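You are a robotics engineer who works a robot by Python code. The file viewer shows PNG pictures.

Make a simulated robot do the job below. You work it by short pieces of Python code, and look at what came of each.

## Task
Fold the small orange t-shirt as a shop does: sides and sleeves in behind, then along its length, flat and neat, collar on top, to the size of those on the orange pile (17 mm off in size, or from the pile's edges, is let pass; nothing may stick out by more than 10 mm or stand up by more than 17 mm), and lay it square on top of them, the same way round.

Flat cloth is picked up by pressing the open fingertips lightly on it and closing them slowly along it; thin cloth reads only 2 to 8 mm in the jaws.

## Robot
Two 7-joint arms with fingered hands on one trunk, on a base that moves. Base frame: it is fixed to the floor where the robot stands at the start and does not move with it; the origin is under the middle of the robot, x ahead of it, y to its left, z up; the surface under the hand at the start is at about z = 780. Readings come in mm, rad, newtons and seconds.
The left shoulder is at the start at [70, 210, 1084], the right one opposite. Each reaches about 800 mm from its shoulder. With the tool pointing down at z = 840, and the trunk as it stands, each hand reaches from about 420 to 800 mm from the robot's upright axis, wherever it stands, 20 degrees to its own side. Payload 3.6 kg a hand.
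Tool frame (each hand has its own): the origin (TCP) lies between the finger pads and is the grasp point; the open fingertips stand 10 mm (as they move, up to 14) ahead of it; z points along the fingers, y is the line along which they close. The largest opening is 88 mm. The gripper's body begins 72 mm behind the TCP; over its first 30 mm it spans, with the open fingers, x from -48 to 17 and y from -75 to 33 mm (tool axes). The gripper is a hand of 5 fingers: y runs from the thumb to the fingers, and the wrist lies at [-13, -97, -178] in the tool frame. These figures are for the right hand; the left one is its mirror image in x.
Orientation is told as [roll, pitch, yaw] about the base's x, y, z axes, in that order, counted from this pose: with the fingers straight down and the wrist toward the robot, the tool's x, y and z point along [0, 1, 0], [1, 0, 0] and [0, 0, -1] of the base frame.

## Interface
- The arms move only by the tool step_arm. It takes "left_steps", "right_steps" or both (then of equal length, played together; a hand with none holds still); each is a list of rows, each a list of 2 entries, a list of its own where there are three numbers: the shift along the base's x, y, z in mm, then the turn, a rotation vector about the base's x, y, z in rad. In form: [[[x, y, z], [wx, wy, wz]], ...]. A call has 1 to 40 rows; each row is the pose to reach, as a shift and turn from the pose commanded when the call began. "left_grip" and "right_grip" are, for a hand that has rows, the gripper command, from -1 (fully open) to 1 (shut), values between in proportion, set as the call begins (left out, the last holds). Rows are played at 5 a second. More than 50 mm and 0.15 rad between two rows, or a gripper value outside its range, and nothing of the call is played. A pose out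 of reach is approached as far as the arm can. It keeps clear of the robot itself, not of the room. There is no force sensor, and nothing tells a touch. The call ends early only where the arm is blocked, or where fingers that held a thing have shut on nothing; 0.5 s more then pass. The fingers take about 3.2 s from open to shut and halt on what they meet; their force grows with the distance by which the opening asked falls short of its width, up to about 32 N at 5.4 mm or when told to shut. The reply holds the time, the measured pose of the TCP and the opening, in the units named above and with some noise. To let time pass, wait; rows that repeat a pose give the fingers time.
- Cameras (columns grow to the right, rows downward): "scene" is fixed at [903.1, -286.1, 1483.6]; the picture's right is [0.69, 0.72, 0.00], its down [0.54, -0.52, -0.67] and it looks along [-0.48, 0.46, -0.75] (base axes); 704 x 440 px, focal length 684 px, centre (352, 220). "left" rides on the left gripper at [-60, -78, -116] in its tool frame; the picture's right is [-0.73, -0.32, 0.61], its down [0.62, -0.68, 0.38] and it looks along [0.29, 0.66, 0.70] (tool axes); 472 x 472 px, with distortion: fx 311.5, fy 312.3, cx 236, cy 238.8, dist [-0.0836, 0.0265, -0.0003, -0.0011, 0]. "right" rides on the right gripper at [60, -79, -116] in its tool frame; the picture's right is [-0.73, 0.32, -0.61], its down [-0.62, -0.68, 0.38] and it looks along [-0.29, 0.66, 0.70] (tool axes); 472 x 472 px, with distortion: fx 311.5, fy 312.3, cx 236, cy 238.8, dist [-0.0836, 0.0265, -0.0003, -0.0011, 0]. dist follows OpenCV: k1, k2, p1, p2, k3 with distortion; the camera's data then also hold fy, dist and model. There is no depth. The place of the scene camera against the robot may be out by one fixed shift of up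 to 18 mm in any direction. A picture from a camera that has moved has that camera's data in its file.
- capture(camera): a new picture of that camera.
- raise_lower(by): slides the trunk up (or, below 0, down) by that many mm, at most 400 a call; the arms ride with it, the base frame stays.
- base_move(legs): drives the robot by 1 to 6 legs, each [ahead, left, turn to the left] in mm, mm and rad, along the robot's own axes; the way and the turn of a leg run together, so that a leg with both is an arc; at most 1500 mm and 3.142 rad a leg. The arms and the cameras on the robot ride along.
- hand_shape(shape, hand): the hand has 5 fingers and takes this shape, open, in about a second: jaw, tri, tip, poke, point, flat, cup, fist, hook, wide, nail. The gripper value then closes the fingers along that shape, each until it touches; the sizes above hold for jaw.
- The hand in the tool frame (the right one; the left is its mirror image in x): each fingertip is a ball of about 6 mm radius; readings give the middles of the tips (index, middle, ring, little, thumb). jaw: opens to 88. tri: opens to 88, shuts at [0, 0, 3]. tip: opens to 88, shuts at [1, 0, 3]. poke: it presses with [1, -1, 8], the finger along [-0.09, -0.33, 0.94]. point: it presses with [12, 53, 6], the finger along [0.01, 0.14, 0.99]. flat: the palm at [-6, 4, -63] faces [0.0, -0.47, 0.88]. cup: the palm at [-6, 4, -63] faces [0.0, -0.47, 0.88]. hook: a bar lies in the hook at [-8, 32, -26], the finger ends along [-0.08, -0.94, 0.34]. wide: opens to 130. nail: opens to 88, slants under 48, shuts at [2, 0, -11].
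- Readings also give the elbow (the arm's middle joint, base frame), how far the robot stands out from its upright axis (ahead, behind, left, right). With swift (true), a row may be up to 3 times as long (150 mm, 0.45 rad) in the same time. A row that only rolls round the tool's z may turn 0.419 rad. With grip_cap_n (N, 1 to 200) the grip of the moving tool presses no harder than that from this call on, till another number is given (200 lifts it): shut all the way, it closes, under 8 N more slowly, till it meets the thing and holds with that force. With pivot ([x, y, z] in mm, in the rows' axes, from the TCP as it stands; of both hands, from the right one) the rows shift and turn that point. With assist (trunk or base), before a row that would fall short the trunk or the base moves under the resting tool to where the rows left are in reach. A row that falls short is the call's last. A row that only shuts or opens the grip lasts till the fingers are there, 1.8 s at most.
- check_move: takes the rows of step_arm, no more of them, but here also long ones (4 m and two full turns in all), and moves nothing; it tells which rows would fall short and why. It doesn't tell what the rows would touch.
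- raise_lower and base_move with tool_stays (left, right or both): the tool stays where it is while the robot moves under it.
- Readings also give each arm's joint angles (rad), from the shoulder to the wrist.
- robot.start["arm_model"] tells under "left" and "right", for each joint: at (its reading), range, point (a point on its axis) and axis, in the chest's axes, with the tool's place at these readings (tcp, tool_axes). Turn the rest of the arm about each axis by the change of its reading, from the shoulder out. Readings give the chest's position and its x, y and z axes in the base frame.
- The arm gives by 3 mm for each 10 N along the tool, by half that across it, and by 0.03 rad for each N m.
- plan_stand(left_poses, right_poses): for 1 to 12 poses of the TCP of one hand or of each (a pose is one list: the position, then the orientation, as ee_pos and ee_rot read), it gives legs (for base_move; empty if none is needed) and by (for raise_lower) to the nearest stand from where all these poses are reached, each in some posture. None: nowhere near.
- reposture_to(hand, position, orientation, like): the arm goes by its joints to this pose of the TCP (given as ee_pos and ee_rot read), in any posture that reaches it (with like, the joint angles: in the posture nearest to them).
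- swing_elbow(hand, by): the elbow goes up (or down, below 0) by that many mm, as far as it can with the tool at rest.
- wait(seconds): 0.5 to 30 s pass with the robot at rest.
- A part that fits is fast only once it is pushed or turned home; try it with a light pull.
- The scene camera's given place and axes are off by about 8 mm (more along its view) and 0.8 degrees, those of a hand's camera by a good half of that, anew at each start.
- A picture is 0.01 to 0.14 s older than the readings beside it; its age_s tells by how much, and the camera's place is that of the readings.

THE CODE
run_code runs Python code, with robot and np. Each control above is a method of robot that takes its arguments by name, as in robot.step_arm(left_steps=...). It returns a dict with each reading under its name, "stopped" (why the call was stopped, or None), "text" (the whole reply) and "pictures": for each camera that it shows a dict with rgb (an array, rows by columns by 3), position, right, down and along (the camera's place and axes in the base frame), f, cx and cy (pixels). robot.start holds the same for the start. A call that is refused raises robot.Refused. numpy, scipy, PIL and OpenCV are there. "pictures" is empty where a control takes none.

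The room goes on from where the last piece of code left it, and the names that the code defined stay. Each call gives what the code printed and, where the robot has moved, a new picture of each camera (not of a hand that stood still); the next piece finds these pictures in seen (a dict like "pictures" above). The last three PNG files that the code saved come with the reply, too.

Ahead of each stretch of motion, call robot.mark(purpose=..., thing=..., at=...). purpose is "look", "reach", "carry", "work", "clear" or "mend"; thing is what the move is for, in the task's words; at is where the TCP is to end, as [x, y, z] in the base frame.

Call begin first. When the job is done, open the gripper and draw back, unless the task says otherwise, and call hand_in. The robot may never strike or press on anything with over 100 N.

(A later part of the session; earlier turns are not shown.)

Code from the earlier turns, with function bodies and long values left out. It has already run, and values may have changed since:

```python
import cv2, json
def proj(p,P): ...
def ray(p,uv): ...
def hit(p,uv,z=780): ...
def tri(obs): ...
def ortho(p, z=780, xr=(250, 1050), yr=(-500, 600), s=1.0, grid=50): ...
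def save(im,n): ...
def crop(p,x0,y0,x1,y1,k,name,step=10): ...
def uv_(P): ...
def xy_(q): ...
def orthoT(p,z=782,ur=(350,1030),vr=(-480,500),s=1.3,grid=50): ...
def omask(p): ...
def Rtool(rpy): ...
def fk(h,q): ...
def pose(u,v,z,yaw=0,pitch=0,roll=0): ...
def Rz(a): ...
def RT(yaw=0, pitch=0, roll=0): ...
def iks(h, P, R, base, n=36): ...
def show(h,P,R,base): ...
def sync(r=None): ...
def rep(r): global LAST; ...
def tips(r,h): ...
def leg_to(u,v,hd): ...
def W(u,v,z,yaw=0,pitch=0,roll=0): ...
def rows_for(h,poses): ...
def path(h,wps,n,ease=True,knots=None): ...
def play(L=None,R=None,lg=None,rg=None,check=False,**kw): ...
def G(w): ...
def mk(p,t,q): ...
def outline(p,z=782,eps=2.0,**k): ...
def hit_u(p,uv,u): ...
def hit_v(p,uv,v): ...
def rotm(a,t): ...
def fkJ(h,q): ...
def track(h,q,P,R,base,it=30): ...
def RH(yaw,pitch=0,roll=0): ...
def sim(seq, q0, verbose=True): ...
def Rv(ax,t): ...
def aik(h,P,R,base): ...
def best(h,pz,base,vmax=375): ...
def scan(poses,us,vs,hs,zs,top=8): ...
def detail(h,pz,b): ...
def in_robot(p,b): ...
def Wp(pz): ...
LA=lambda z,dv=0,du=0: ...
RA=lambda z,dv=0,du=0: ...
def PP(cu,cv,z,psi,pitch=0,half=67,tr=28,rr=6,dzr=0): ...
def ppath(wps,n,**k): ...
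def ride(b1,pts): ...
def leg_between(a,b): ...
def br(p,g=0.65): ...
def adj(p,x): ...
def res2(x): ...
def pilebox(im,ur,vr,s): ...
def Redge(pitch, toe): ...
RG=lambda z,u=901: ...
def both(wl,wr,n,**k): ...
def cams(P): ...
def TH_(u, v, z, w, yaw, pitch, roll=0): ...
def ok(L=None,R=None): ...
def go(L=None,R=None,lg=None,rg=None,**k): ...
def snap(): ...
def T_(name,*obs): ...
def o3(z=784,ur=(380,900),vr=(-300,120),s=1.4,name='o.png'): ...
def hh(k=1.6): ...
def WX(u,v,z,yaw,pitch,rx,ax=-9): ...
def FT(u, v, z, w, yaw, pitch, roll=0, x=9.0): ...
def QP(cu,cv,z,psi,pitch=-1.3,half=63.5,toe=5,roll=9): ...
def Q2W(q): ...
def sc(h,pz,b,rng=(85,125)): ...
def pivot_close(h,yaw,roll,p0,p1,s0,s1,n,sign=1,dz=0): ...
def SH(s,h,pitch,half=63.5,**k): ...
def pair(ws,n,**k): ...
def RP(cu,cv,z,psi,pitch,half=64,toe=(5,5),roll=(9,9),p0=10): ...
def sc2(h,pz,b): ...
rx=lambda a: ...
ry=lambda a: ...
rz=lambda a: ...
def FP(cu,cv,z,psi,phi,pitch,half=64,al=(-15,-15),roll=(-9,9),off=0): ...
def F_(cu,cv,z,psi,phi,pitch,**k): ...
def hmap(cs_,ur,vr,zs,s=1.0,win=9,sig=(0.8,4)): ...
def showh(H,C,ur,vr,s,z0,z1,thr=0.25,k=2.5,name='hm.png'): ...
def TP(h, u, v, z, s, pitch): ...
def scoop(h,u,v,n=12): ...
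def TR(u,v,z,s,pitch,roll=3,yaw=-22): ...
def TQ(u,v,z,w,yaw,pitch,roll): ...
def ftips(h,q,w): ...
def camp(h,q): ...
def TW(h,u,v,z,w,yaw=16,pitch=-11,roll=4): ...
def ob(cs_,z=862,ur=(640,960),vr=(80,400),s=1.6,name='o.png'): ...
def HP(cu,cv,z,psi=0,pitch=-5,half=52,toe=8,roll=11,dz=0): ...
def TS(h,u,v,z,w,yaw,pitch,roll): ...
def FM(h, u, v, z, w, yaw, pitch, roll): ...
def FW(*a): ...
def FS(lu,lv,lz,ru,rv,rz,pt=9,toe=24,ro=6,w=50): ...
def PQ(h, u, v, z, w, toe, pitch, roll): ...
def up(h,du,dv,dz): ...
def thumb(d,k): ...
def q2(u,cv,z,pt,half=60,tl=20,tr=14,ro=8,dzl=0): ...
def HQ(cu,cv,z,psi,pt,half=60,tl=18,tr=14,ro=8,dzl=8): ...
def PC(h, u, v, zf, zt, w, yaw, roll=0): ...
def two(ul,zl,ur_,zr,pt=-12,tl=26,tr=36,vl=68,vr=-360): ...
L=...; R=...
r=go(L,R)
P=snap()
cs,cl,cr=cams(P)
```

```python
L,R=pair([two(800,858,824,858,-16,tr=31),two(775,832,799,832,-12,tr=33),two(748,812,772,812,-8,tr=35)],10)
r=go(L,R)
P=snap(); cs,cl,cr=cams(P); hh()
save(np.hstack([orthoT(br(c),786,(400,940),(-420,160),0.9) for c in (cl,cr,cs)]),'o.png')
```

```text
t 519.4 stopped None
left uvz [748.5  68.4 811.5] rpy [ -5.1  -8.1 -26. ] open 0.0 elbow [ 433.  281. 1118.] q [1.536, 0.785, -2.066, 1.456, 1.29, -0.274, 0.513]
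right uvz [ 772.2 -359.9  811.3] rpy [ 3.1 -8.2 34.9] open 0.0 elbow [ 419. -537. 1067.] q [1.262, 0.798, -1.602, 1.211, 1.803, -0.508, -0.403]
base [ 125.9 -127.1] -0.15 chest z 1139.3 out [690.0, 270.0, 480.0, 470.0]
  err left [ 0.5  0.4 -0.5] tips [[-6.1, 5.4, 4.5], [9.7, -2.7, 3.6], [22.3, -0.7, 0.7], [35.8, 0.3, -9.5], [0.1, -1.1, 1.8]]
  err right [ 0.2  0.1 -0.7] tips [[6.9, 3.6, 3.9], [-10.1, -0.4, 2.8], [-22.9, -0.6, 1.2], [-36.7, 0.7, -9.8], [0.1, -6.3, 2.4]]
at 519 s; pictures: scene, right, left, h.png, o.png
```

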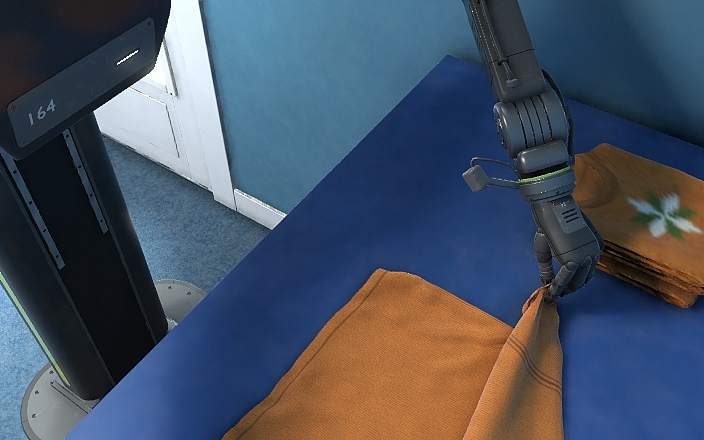

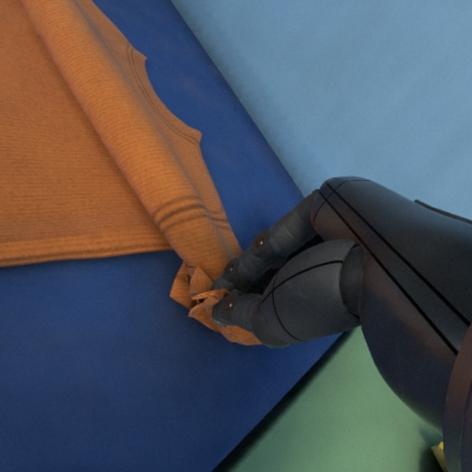

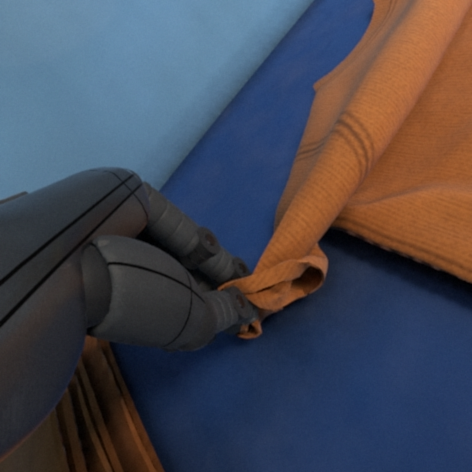

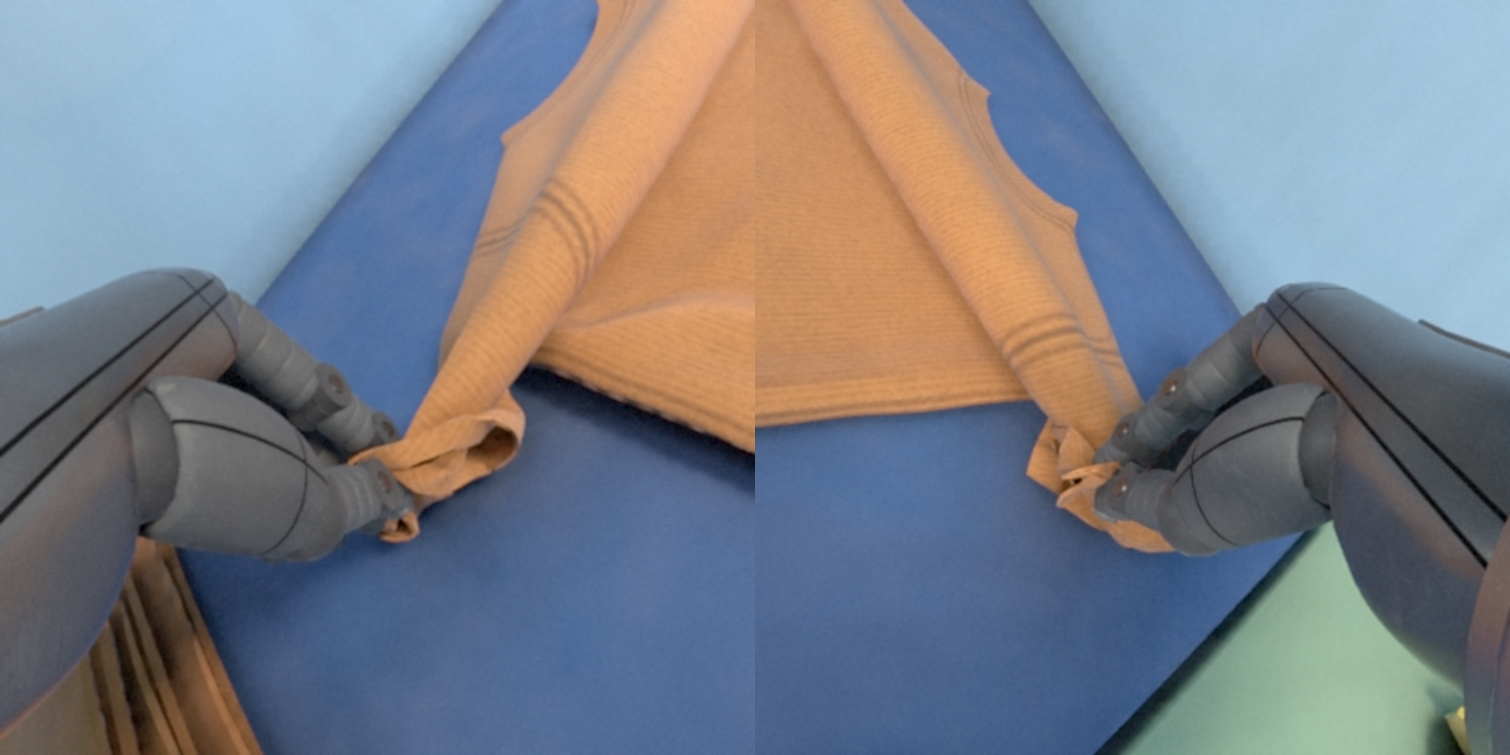

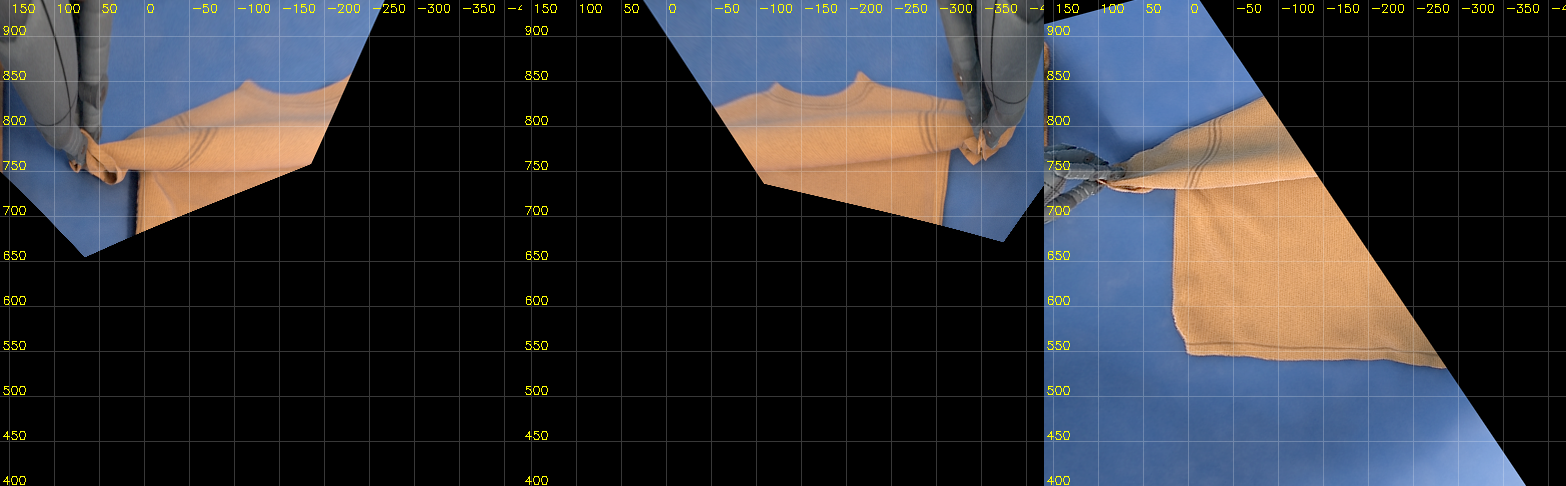

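```python
mk('clear','small orange t-shirt',(560,-140,900))
L,R=pair([two(752,808,776,808,-3,tr=35)],2,ease=False); go(L,R)
L,R=pair([two(752,809,776,809,0,tr=35),two(752,812,776,812,0,tr=35),two(750,835,774,835,0,tr=35)],7); r=go(L,R,-1,-1)
print(r['left_opening'],r['right_opening'])
for b in ((126,-127,0,1139),(70,-127,0,1139),(126,-127,0,1040),(70,-127,0,1040)):
    print(b)
    for (u,vl,vr,tl,z) in ((560,5,-300,65,795),(430,20,-305,65,800),(430,-60,-225,80,870),(430,-130,-160,90,800)):
        print(' ',u,tl)
        detail('left',(np.array([u,vl,z]),RT(-tl,0,0)),b); detail('right',(np.array([u,vr,z]),RT(tl,0,0)),b)
```

```text
t 520.3 stopped None
left uvz [752.4  68.3 807.1] rpy [ -5.1  -3.1 -26. ] open 0.0 elbow [ 443.  268. 1121.] q [1.553, 0.728, -2.084, 1.381, 1.527, -0.351, 0.319]
right uvz [ 776.1 -359.8  808.2] rpy [ 3.4 -3.1 35. ] open 0.0 elbow [ 433. -522. 1071.] q [1.293, 0.738, -1.623, 1.129, 1.796, -0.606, -0.384]
base [ 125.9 -127.1] -0.15 chest z 1139.3 out [700.0, 270.0, 470.0, 460.0]
  err left [ 0.4  0.3 -0.9] tips [[-6.1, 5.4, 4.5], [9.7, -2.7, 3.6], [22.3, -0.7, 0.7], [35.8, 0.3, -9.5], [0.1, -1.1, 1.8]]
  err right [0.1 0.2 0.2] tips [[6.9, 3.6, 3.9], [-10.1, -0.4, 2.8], [-22.9, -0.6, 1.2], [-36.7, 0.7, -9.8], [0.1, -6.3, 2.4]]
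t 522.2 stopped None
left uvz [749.9  68.4 834.7] rpy [ -5.1  -0.1 -26. ] open 80.1 elbow [ 442.  271. 1135.] q [1.609, 0.74, -2.056, 1.408, 1.588, -0.471, 0.281]
right uvz [ 773.8 -360.   834.5] rpy [ 3.1 -0.1 35. ] open 87.6 elbow [ 435. -525. 1088.] q [1.367, 0.747, -1.642, 1.166, 1.751, -0.696, -0.297]
base [ 125.9 -127.1] -0.15 chest z 1139.3 out [720.0, 270.0, 470.0, 460.0]
  err left [-0.1  0.4 -0.3] tips [[-5.5, 48.2, 2.9], [9.5, 49.6, 3.1], [22.7, 50.5, 0.4], [36.1, 46.9, -15.7], [-0.2, -49.7, 1.0]]
  err right [-0.2 -0.  -0.5] tips [[5.4, 49.5, 2.6], [-8.8, 49.6, 2.8], [-23.7, 50.1, -0.4], [-35.7, 47.4, -16.0], [0.4, -51.0, 1.6]]
80.1 87.6
(126, -127, 0, 1139)
  560 65
   left d=376 best 0.53@80 ok (np.int64(50), np.int64(120)) m110 0.43 q110 [ 1.6  0.9 -2.1  2.   1.3 -0.4 -0. ] elbow v max 325 @110 312
   right d=379 best 0.55@80 ok (np.int64(50), np.int64(120)) m110 0.44 q110 [ 1.6  1.  -2.1  2.   1.5 -0.4 -0.3] 
  430 65
   left d=264 best 0.09@50 ok None m110 0.09 q110 [ 1.6  1.2 -2.3  2.4  0.7 -0.5  0.5] elbow v max 367 @110 358
   right d=269 best 0.11@55 ok (np.int64(55), np.int64(110)) m110 0.11 q110 [ 1.6  1.3 -2.3  2.4  0.9 -0.5  0.2] 
  430 80
   left d=253 best 0.05@55 ok None m110 0.05 q110 [ 1.8  0.9 -2.2  2.5  1.  -0.5  0.4] elbow v max 324 @110 301
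   right d=249 best 0.03@55 ok None m110 0.03 q110 [ 1.9  1.  -2.3  2.5  1.2 -0.5  0.2] 
  430 90
   left d=318 best 0.30@65 ok (np.int64(50), np.int64(125)) m110 0.30 q110 [ 1.6  0.5 -2.2  2.2  0.9 -0.5  0.4] elbow v max 256 @110 217
   right d=307 best 0.25@60 ok (np.int64(50), np.int64(125)) m110 0.25 q110 [ 1.6  0.7 -2.2  2.3  1.  -0.4  0.3] 
(70, -127, 0, 1139)
  560 65
   left d=426 best 0.76@95 ok (np.int64(45), np.int64(125)) m110 0.49 q110 [ 1.5  0.8 -2.1  1.8  1.7 -0.4 -0.3] elbow v max 302 @110 290
   right d=430 best 0.77@100 ok (np.int64(50), np.int64(125)) m110 0.50 q110 [ 1.5  0.9 -2.1  1.7  1.8 -0.5 -0.6] 
  430 65
   left d=309 best 0.26@60 ok (np.int64(50), np.int64(115)) m110 0.26 q110 [ 1.6  1.1 -2.2  2.3  1.  -0.4  0.3] elbow v max 355 @110 344
   right d=314 best 0.28@65 ok (np.int64(55), np.int64(115)) m110 0.28 q110 [ 1.6  1.2 -2.2  2.2  1.2 -0.4  0. ] 
  430 80
   left d=305 best 0.24@70 ok (np.int64(60), np.int64(125)) m110 0.24 q110 [ 1.8  0.8 -2.2  2.3  1.4 -0.5  0.1] elbow v max 313 @110 293
   right d=302 best 0.23@70 ok (np.int64(60), np.int64(120)) m110 0.23 q110 [ 1.8  0.9 -2.2  2.3  1.5 -0.5 -0.1] 
  430 90
   left d=364 best 0.48@75 ok (np.int64(50), np.int64(130)) m110 0.42 q110 [ 1.6  0.5 -2.1  2.   1.3 -0.4 -0. ] elbow v max 247 @110 217
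   right d=354 best 0.44@75 ok (np.int64(50), np.int64(125)) m110 0.41 q110 [ 1.6  0.7 -2.2  2.1  1.4 -0.4 -0.2] 
(126, -127, 0, 1040)
  560 65
   left d=343 best 0.40@80 ok (np.int64(60), np.int64(120)) m110 0.36 q110 [ 1.9  1.  -2.2  2.1  1.6 -0.5 -0.1] elbow v max 337 @110 323
   right d=348 best 0.41@85 ok (np.int64(60), np.int64(115)) m110 0.29 q110 [ 2.   1.1 -2.3  2.1  1.8 -0.5 -0.3] 
  430 65
   left d=218 best -0.08@55 ok None m110 -0.08 q110 [ 2.2  1.2 -2.6  2.6  1.1 -0.6  0.3] elbow v max 377 @110 364
   right d=224 best -0.06@55 ok None m110 -0.33 q110 [ 2.5  1.3 -2.9  2.6  1.3 -0.5  0. ] 
  430 80
   left d=236 best -0.01@65 ok None m110 -0.01 q110 [ 2.1  0.9 -2.1  2.5  1.6 -0.6  0.2] elbow v max 327 @110 311
   right d=232 best -0.03@65 ok None m110 -0.03 q110 [ 2.3  1.  -2.3  2.5  1.7 -0.6 -0. ] 
  430 90
   left d=281 best 0.15@65 ok (np.int64(65), np.int64(135)) m110 0.15 q110 [ 1.8  0.6 -2.1  2.4  1.3 -0.5  0.3] elbow v max 259 @110 235
   right d=269 best 0.10@65 ok (np.int64(65), np.int64(130)) m110 0.10 q110 [ 1.9  0.7 -2.1  2.4  1.4 -0.5  0.1] 
(70, -127, 0, 1040)
  560 65
   left d=398 best 0.63@95 ok (np.int64(60), np.int64(125)) m110 0.44 q110 [ 1.8  0.9 -2.1  1.9  1.8 -0.6 -0.3] elbow v max 315 @110 302
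   right d=402 best 0.65@100 ok (np.int64(60), np.int64(120)) m110 0.40 q110 [ 1.9  1.  -2.2  1.9  1.9 -0.6 -0.5] 
  430 65
   left d=271 best 0.12@65 ok (np.int64(65), np.int64(110)) m110 0.12 q110 [ 2.1  1.1 -2.4  2.4  1.4 -0.5  0.1] elbow v max 365 @110 352
   right d=277 best 0.13@65 ok (np.int64(65), np.int64(105)) m110 0.02 q110 [ 2.2  1.2 -2.6  2.4  1.5 -0.5 -0.1] 
  430 80
   left d=291 best 0.19@75 ok (np.int64(70), np.int64(125)) m110 0.19 q110 [ 2.1  0.9 -2.1  2.3  1.8 -0.6 -0.1] elbow v max 317 @110 301
   right d=288 best 0.18@75 ok (np.int64(70), np.int64(120)) m110 0.18 q110 [ 2.2  1.  -2.2  2.3  1.9 -0.6 -0.3] 
  430 90
   left d=332 best 0.35@80 ok (np.int64(60), np.int64(135)) m110 0.35 q110 [ 1.8  0.6 -2.1  2.2  1.6 -0.5 -0.1] elbow v max 254 @110 233
   right d=321 best 0.31@75 ok (np.int64(65), np.int64(130)) m110 0.31 q110 [ 1.8  0.7 -2.1  2.2  1.7 -0.5 -0.2]
at 522 s; pictures: scene, right, left
```

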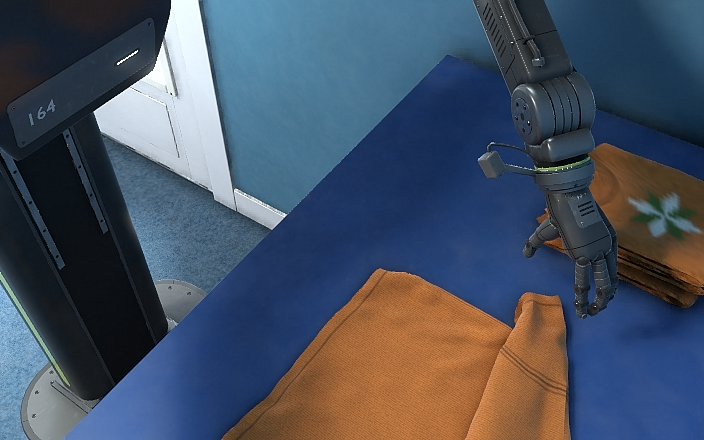

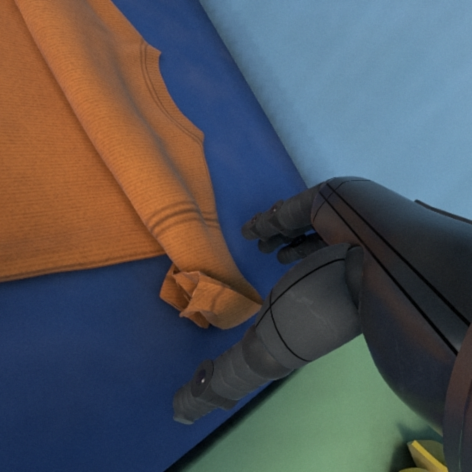

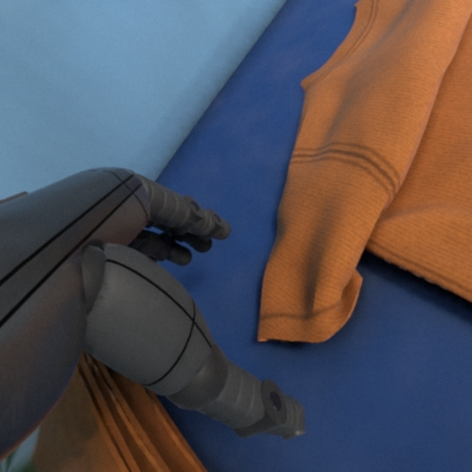

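```python
mk('reach','small orange t-shirt',(570,-145,860))
L=path('left',[W(715,55,875,-35,0,-3),W(630,8,865,-62,0,0)],10); R=path('right',[W(735,-345,875,42,0,2),W(620,-298,865,62,0,0)],10)
r=go(L,R,G(42),G(42))
r=robot.base_move(legs=[leg_to(65,-135,0)]); rep(r); sync(r)
P=snap(); cs,cl,cr=cams(P); hh()
save(np.hstack([orthoT(br(c),784,(400,900),(-420,160),0.9) for c in (cl,cr,cs)]),'o.png')
```

```text
t 524.7 stopped None
left uvz [629.9   7.9 864.6] rpy [ -0.1  -0.1 -62.3] open 40.8 elbow [ 412.  304. 1149.] q [1.672, 0.888, -2.012, 1.845, 1.684, -0.565, -0.236]
right uvz [ 619.7 -297.9  864.9] rpy [ 0.3  0.  62. ] open 41.3 elbow [ 376. -586. 1110.] q [1.429, 1.03, -1.696, 1.871, 1.628, -0.733, -0.33]
base [ 125.9 -127.1] -0.15 chest z 1139.6 out [560.0, 270.0, 510.0, 530.0]
  err left [-0.1 -0.1 -0.4] tips [[-4.9, 27.5, 4.3], [8.3, 26.5, 2.9], [23.0, 28.1, 0.1], [36.0, 29.2, -10.5], [-0.1, -27.5, 1.4]]
  err right [-0.3  0.1 -0.1] tips [[4.7, 26.3, 4.1], [-7.5, 26.9, 3.2], [-22.8, 26.7, 0.5], [-35.7, 29.0, -10.6], [0.3, -26.6, 1.6]]
t 526.4 stopped None
left uvz [568.5   1.  863.7] rpy [ -0.2   0.  -62.2] open 41.0 elbow [ 349.  297. 1149.] q [1.672, 0.888, -2.012, 1.845, 1.684, -0.565, -0.236]
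right uvz [ 558.9 -305.   864. ] rpy [ 0.5  0.1 62. ] open 41.3 elbow [ 315. -593. 1110.] q [1.428, 1.028, -1.696, 1.868, 1.632, -0.733, -0.332]
base [  64.9 -134.9] -0.27 chest z 1139.6 out [560.0, 270.0, 510.0, 530.0]
at 526 s; pictures: scene, right, left, h.png, o.png
```

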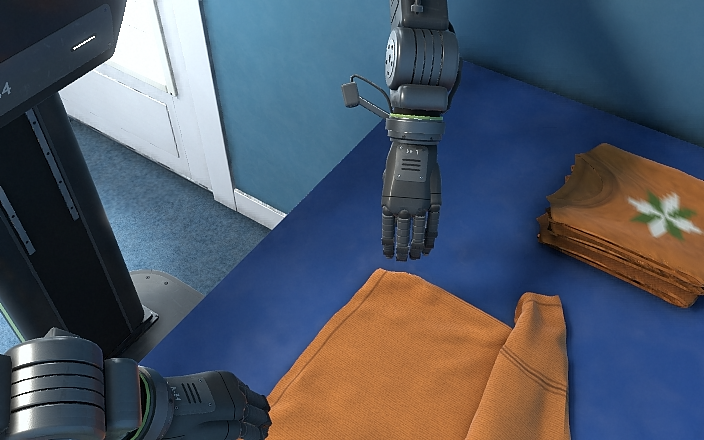

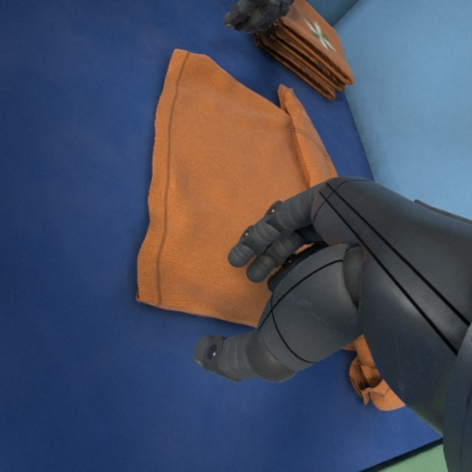

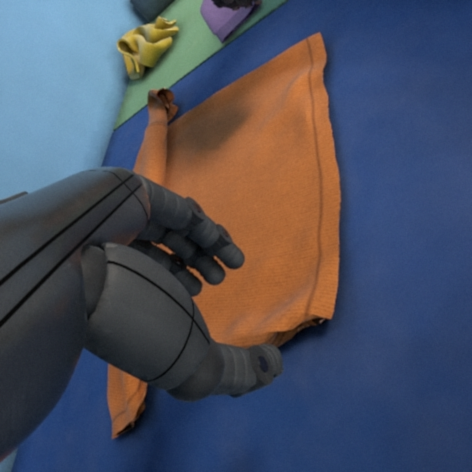

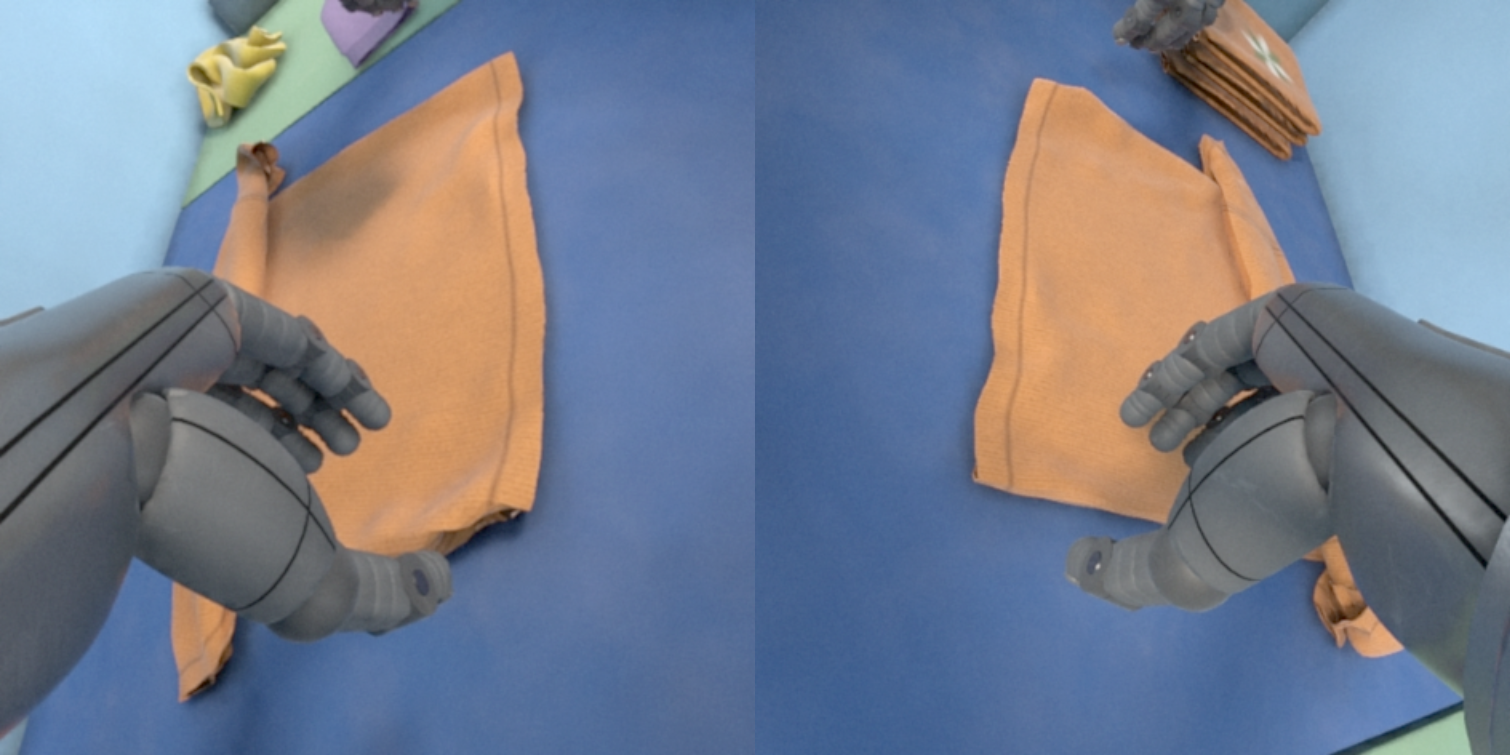

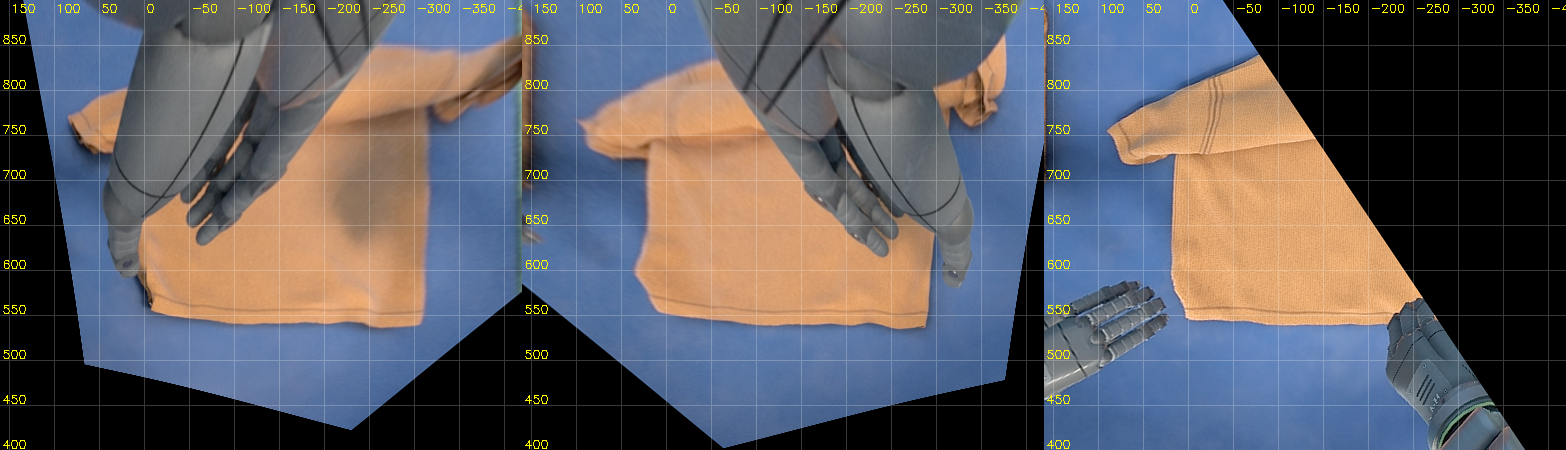

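```python
crop(br(cl),200,270,360,400,6,'a.png'); crop(br(cr),120,260,290,350,6,'b.png')
T_('Lc',(cl,(332,319)),(cr,(176,49)),(cs,(377,269)))
T_('Lbulge',(cr,(206,55)),(cs,(408,272)))
T_('Rc',(cl,(320,33)),(cr,(137,299)))
for p in ((160,309),(200,317),(250,326)): print('Redge',uv_(hit(cr,p,782)).round(0))
for p in ((310,323),(290,335),(280,345)): print('Ledge',uv_(hit(cl,p,784)).round(0))
ur=(520,740); vr=(-320,40)
H,C=hmap([cl,cr,cs],ur,vr,np.arange(778,815,1.),1.0,6); showh(H,C,ur,vr,1.0,780,810,thr=0.2,k=3)
```

```text
Lc [551.2  -6.  792.8] [[1.1, -1.8], [-0.5, -0.6], [1.3, 0.2]]
Lbulge [587.2   6.6 798.9] [[-0.1, -0.4], [0.1, 0.3]]
Rc [ 535.9 -288.9  791.5] [[1.0, -0.2], [1.7, 0.1]]
Redge [[ 555. -291.  782.]]
Redge [[ 588. -294.  782.]]
Redge [[ 636. -297.  782.]]
Ledge [[571.  -6. 784.]]
Ledge [[586.   1. 784.]]
Ledge [[593.   7. 784.]]
at 526 s; pictures: a.png, b.png, hm.png
```

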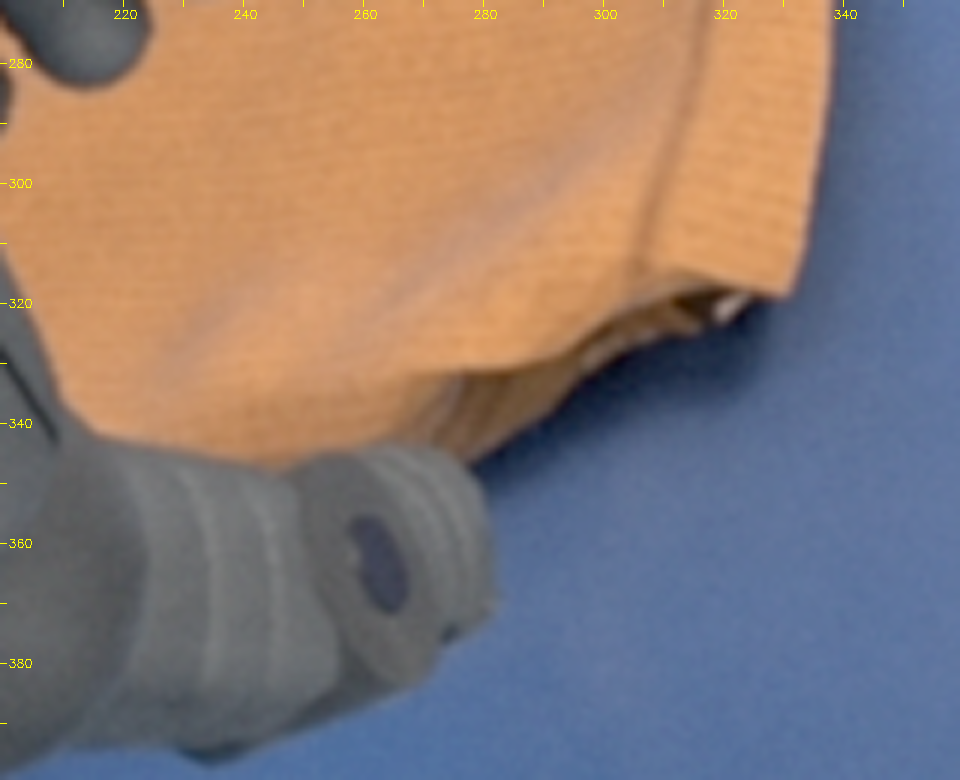

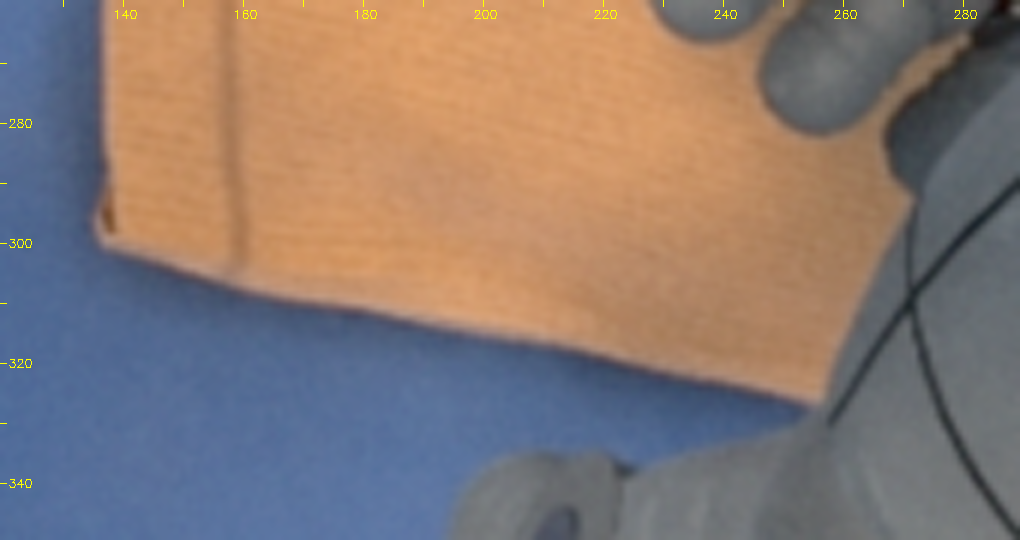

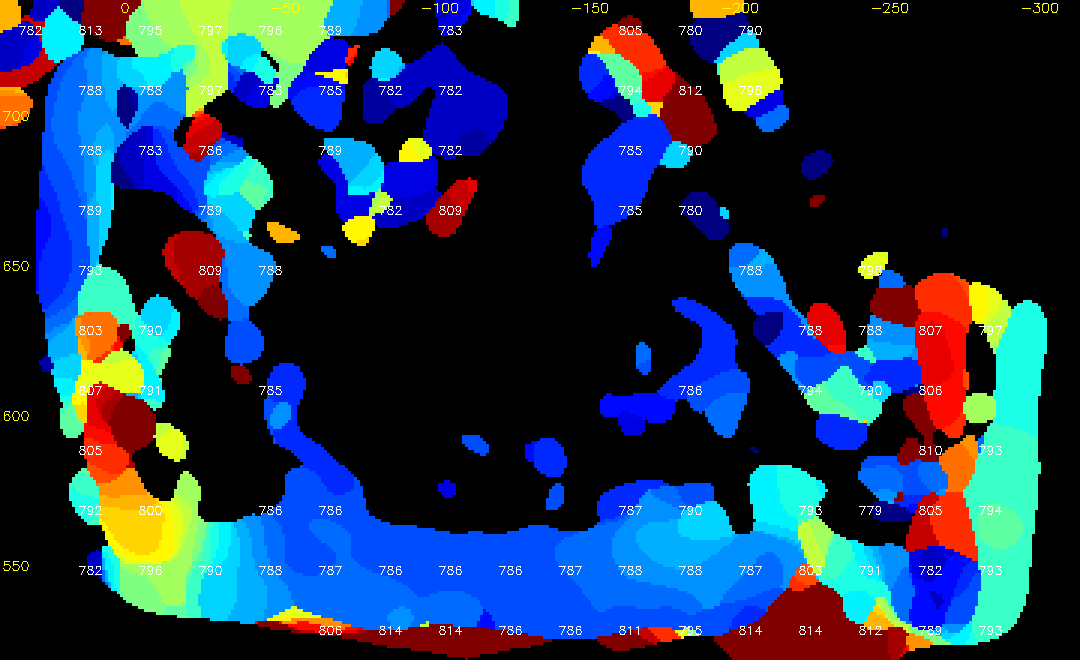

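```python
mk('reach','small orange t-shirt',(553,-150,791))
l1=PC('left',556,-52,835,834,32,-14,-4); l2=PC('left',556,-52,788.5,787,32,-14,-4)
r1=PC('right',550,-250,835,834,32,14,4); r2=PC('right',550,-250,788.5,787,32,14,4)
L=path('left',[l1,l2],12,knots=[0,0.62,1]); R=path('right',[r1,r2],12,knots=[0,0.62,1]); r=go(L,R,G(32),G(32))
P=snap(); cs,cl,cr=cams(P); hh()
for h in ('left','right'): print(tips(r,h).round(0))
```

```text
t 530.1 stopped None
left uvz [555.1 -51.3 791.4] rpy [ -3.9  -2.2 -13.9] open 32.6 elbow [ 376.  257. 1075.] q [1.344, 0.717, -1.894, 1.988, 0.475, -0.967, 1.496]
right uvz [ 549.2 -250.1  791.4] rpy [ 4.  -1.7 14.2] open 31.8 elbow [ 337. -556. 1045.] q [1.145, 0.848, -1.658, 2.025, 0.492, -0.981, 1.279]
base [  64.9 -134.9] -0.27 chest z 1139.6 out [540.0, 270.0, 460.0, 480.0]
  err left [-0.9  0.5  1. ] tips [[-5.3, 21.8, 3.1], [8.8, 21.9, 2.3], [22.8, 22.3, 0.0], [35.2, 25.0, -9.2], [-0.2, -22.1, 1.4]]
  err right [-0.7  0.1  1. ] tips [[4.4, 21.7, 2.9], [-8.1, 20.7, 3.0], [-22.9, 21.7, -0.2], [-35.9, 24.5, -10.1], [-0.5, -23.5, 2.3]]
[[575. -62. 789.]
 [579. -48. 789.]
 [582. -35. 791.]
 [588. -23. 799.]
 [534. -46. 789.]]
[[ 569. -240.  789.]
 [ 571. -253.  788.]
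 [ 576. -267.  791.]
 [ 582. -280.  800.]
 [ 527. -256.  788.]]
at 530 s; pictures: scene, right, left, h.png
```

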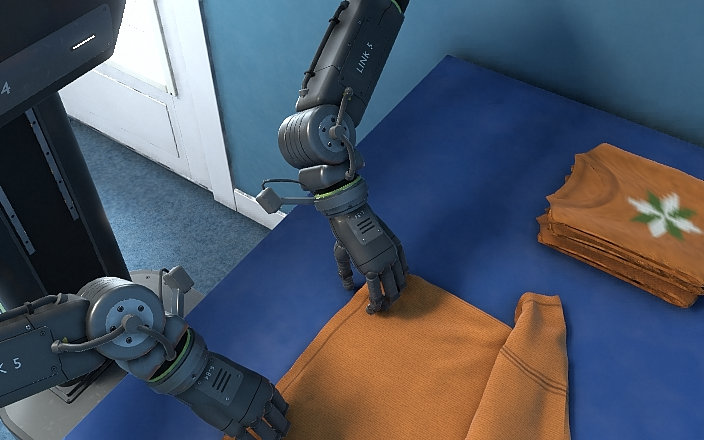

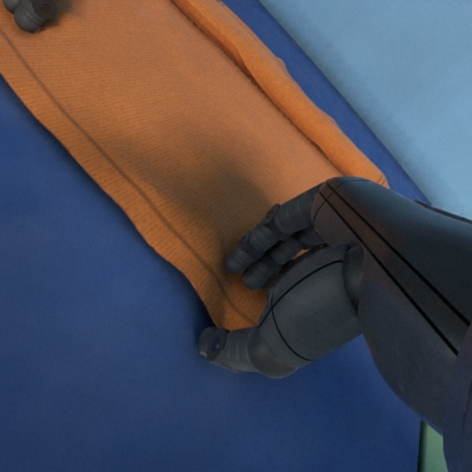

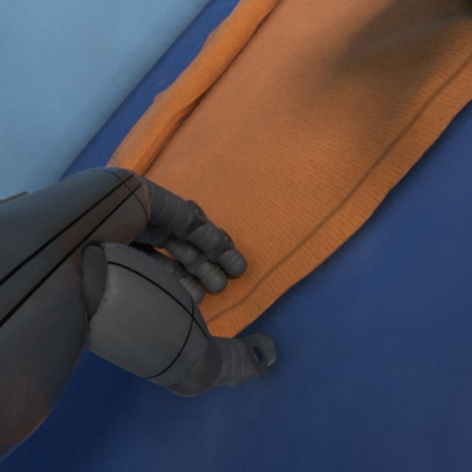

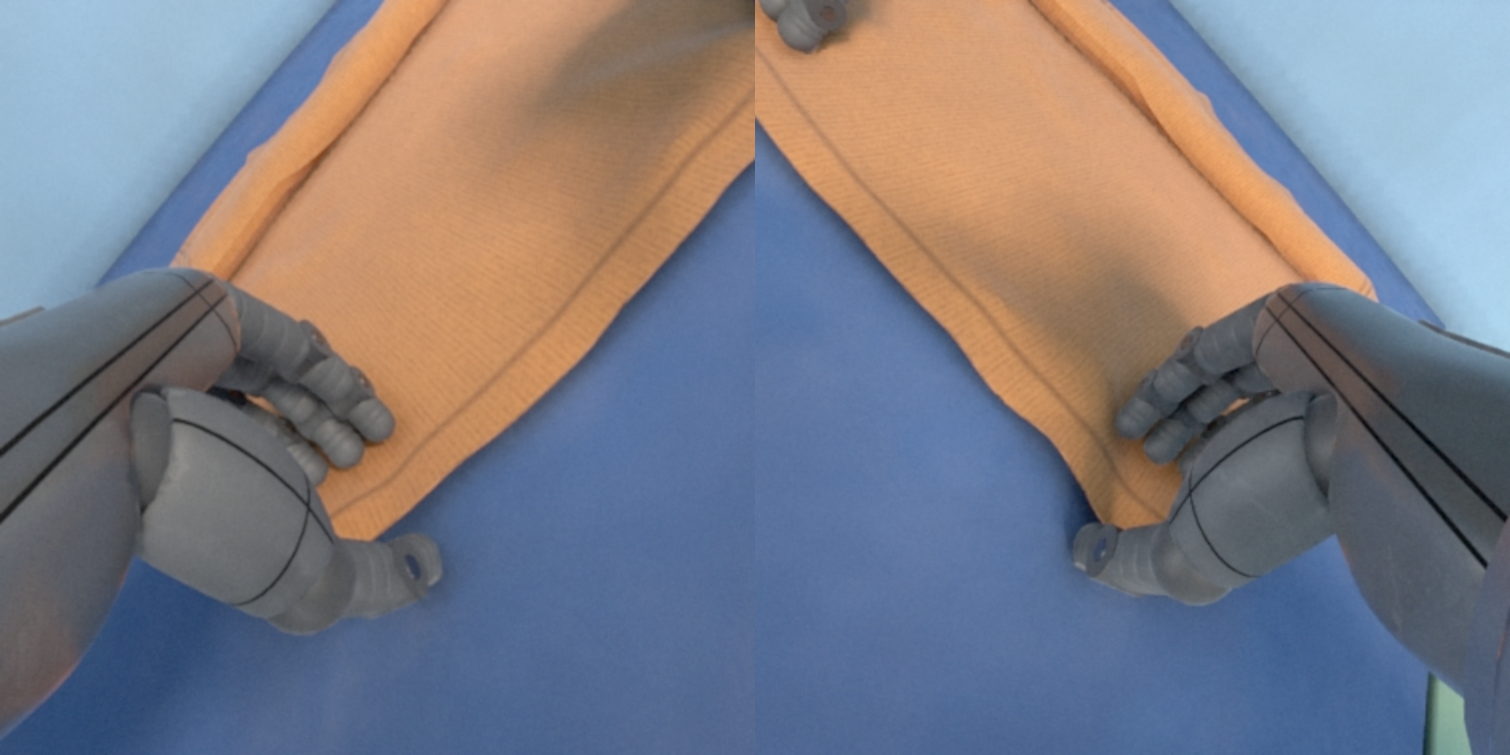

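```python
mk('mend','small orange t-shirt',(505,-150,840))
r=go([up('left',0,0,0)]*7,[up('right',0,0,0)]*7,1,1)
L=path('left',[up('left',-8,0,25),up('left',-50,3,55)],8); R=path('right',[up('right',-8,0,25),up('right',-50,-3,55)],8); r=go(L,R)
P=snap(); cs,cl,cr=cams(P); hh()
save(np.hstack([orthoT(br(c),786,(400,900),(-420,160),0.9) for c in (cl,cr,cs)]),'o.png')
```

```text
t 533.5 stopped None
left uvz [555.5 -51.6 792.2] rpy [ -3.9  -2.2 -13.8] open 0.0 elbow [ 377.  256. 1075.] q [1.346, 0.716, -1.894, 1.984, 0.48, -0.967, 1.492]
right uvz [ 549.  -249.8  791.9] rpy [ 4.  -1.7 14.3] open 0.0 elbow [ 337. -556. 1045.] q [1.145, 0.848, -1.656, 2.023, 0.494, -0.979, 1.278]
base [  64.9 -134.9] -0.27 chest z 1139.6 out [530.0, 270.0, 460.0, 480.0]
  err left [-0.5  0.2  1.8] tips [[-5.0, -4.1, 1.2], [10.0, 2.4, 3.2], [22.8, -0.9, -0.2], [34.8, 0.7, -11.5], [1.9, 1.2, 0.0]]
  err right [-1.   0.4  1.5] tips [[5.9, 5.4, 3.5], [-11.0, 2.7, 3.4], [-24.3, -2.4, -0.2], [-35.4, 0.2, -10.1], [-0.4, -0.2, 2.0]]
t 535.6 stopped None
left uvz [505.6 -48.4 845.7] rpy [ -4.   -2.2 -13.8] open 0.0 elbow [ 364.  279. 1100.] q [1.433, 0.81, -1.876, 2.26, 0.525, -1.136, 1.538]
right uvz [ 500.  -253.1  845.6] rpy [ 4.  -1.7 14.2] open 0.0 elbow [ 321. -579. 1068.] q [1.216, 0.956, -1.641, 2.297, 0.538, -1.141, 1.33]
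base [  64.9 -134.9] -0.27 chest z 1139.8 out [480.0, 270.0, 480.0, 510.0]
  err left [-0.4  0.4  0.3] tips [[-3.8, -5.8, 0.4], [9.9, 2.9, 4.1], [22.8, -0.9, -0.2], [34.8, 0.7, -11.5], [1.6, 2.9, 0.0]]
  err right [-0.   0.1  0.2] tips [[5.4, 0.9, 2.8], [-10.0, 5.6, 3.5], [-24.3, -2.4, -0.2], [-35.4, 0.2, -10.1], [0.0, 4.4, 0.8]]
at 536 s; pictures: scene, right, left, h.png, o.png
```

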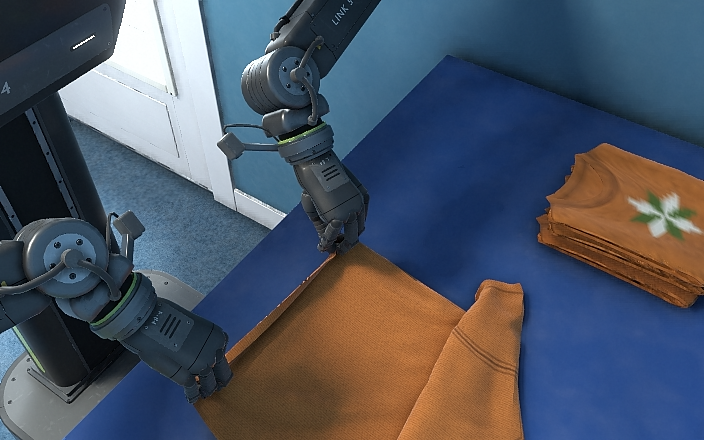

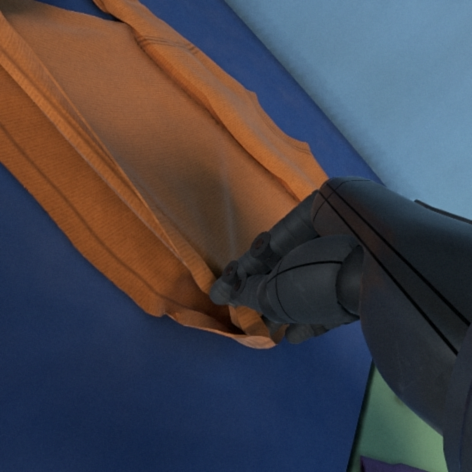

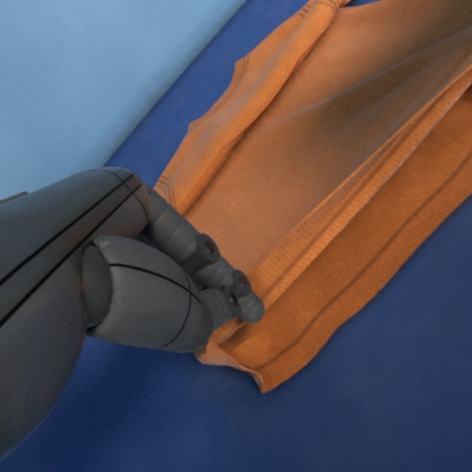

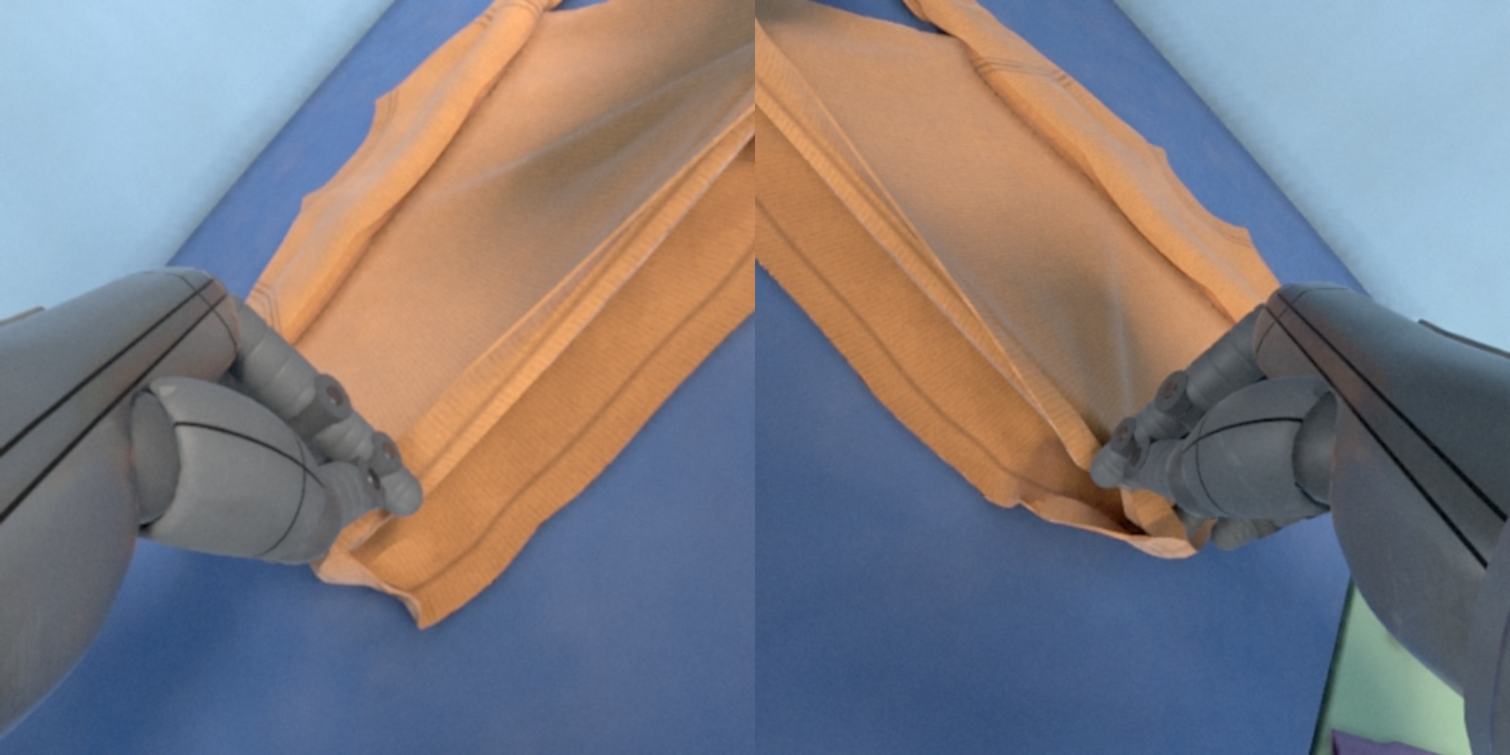

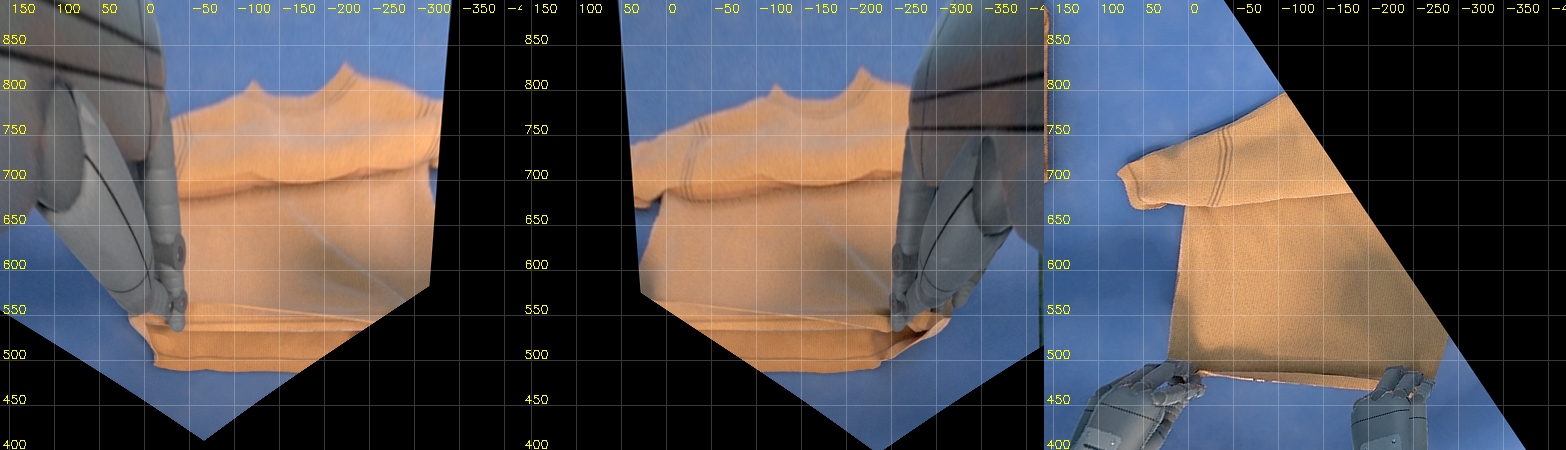

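```python
mk('mend','small orange t-shirt',(690,-150,1140))
def hem2(u,z,pt=-2,vl=-48,vr=-253): return [W(u+3,vl,z,-14,pt,-4),W(u-3,vr,z,14,pt,4)]
L,R=pair([hem2(560,950,-4),hem2(640,1050,-8),hem2(700,1125,-12)],16); r=go(L,R)
P=snap(); cs,cl,cr=cams(P); hh()
```

```text
t 540.3 stopped None
left uvz [ 703.   -46.9 1126.3] rpy [ -4.  -12.2 -14.2] open 0.0 elbow [ 391.  228. 1222.] q [1.885, 0.611, -1.58, 1.552, 1.278, -1.063, 0.831]
right uvz [ 696.7 -252.9 1125. ] rpy [  3.8 -11.9  13.8] open 0.0 elbow [ 386. -515. 1187.] q [1.731, 0.679, -1.356, 1.595, 1.201, -1.182, 0.745]
base [  64.9 -134.9] -0.27 chest z 1139.4 out [670.0, 270.0, 430.0, 450.0]
  err left [0.  1.1 1.3] tips [[-5.7, -2.7, -1.4], [9.0, -2.6, -0.4], [23.1, 3.3, -0.6], [35.7, 3.7, -10.4], [1.9, 12.9, -3.0]]
  err right [-0.3  0.1  0. ] tips [[5.4, 0.9, 2.8], [-10.0, 5.6, 3.5], [-24.3, -2.4, -0.2], [-35.4, 0.2, -10.1], [0.0, 4.4, 0.8]]
at 540 s; pictures: scene, right, left, h.png
```

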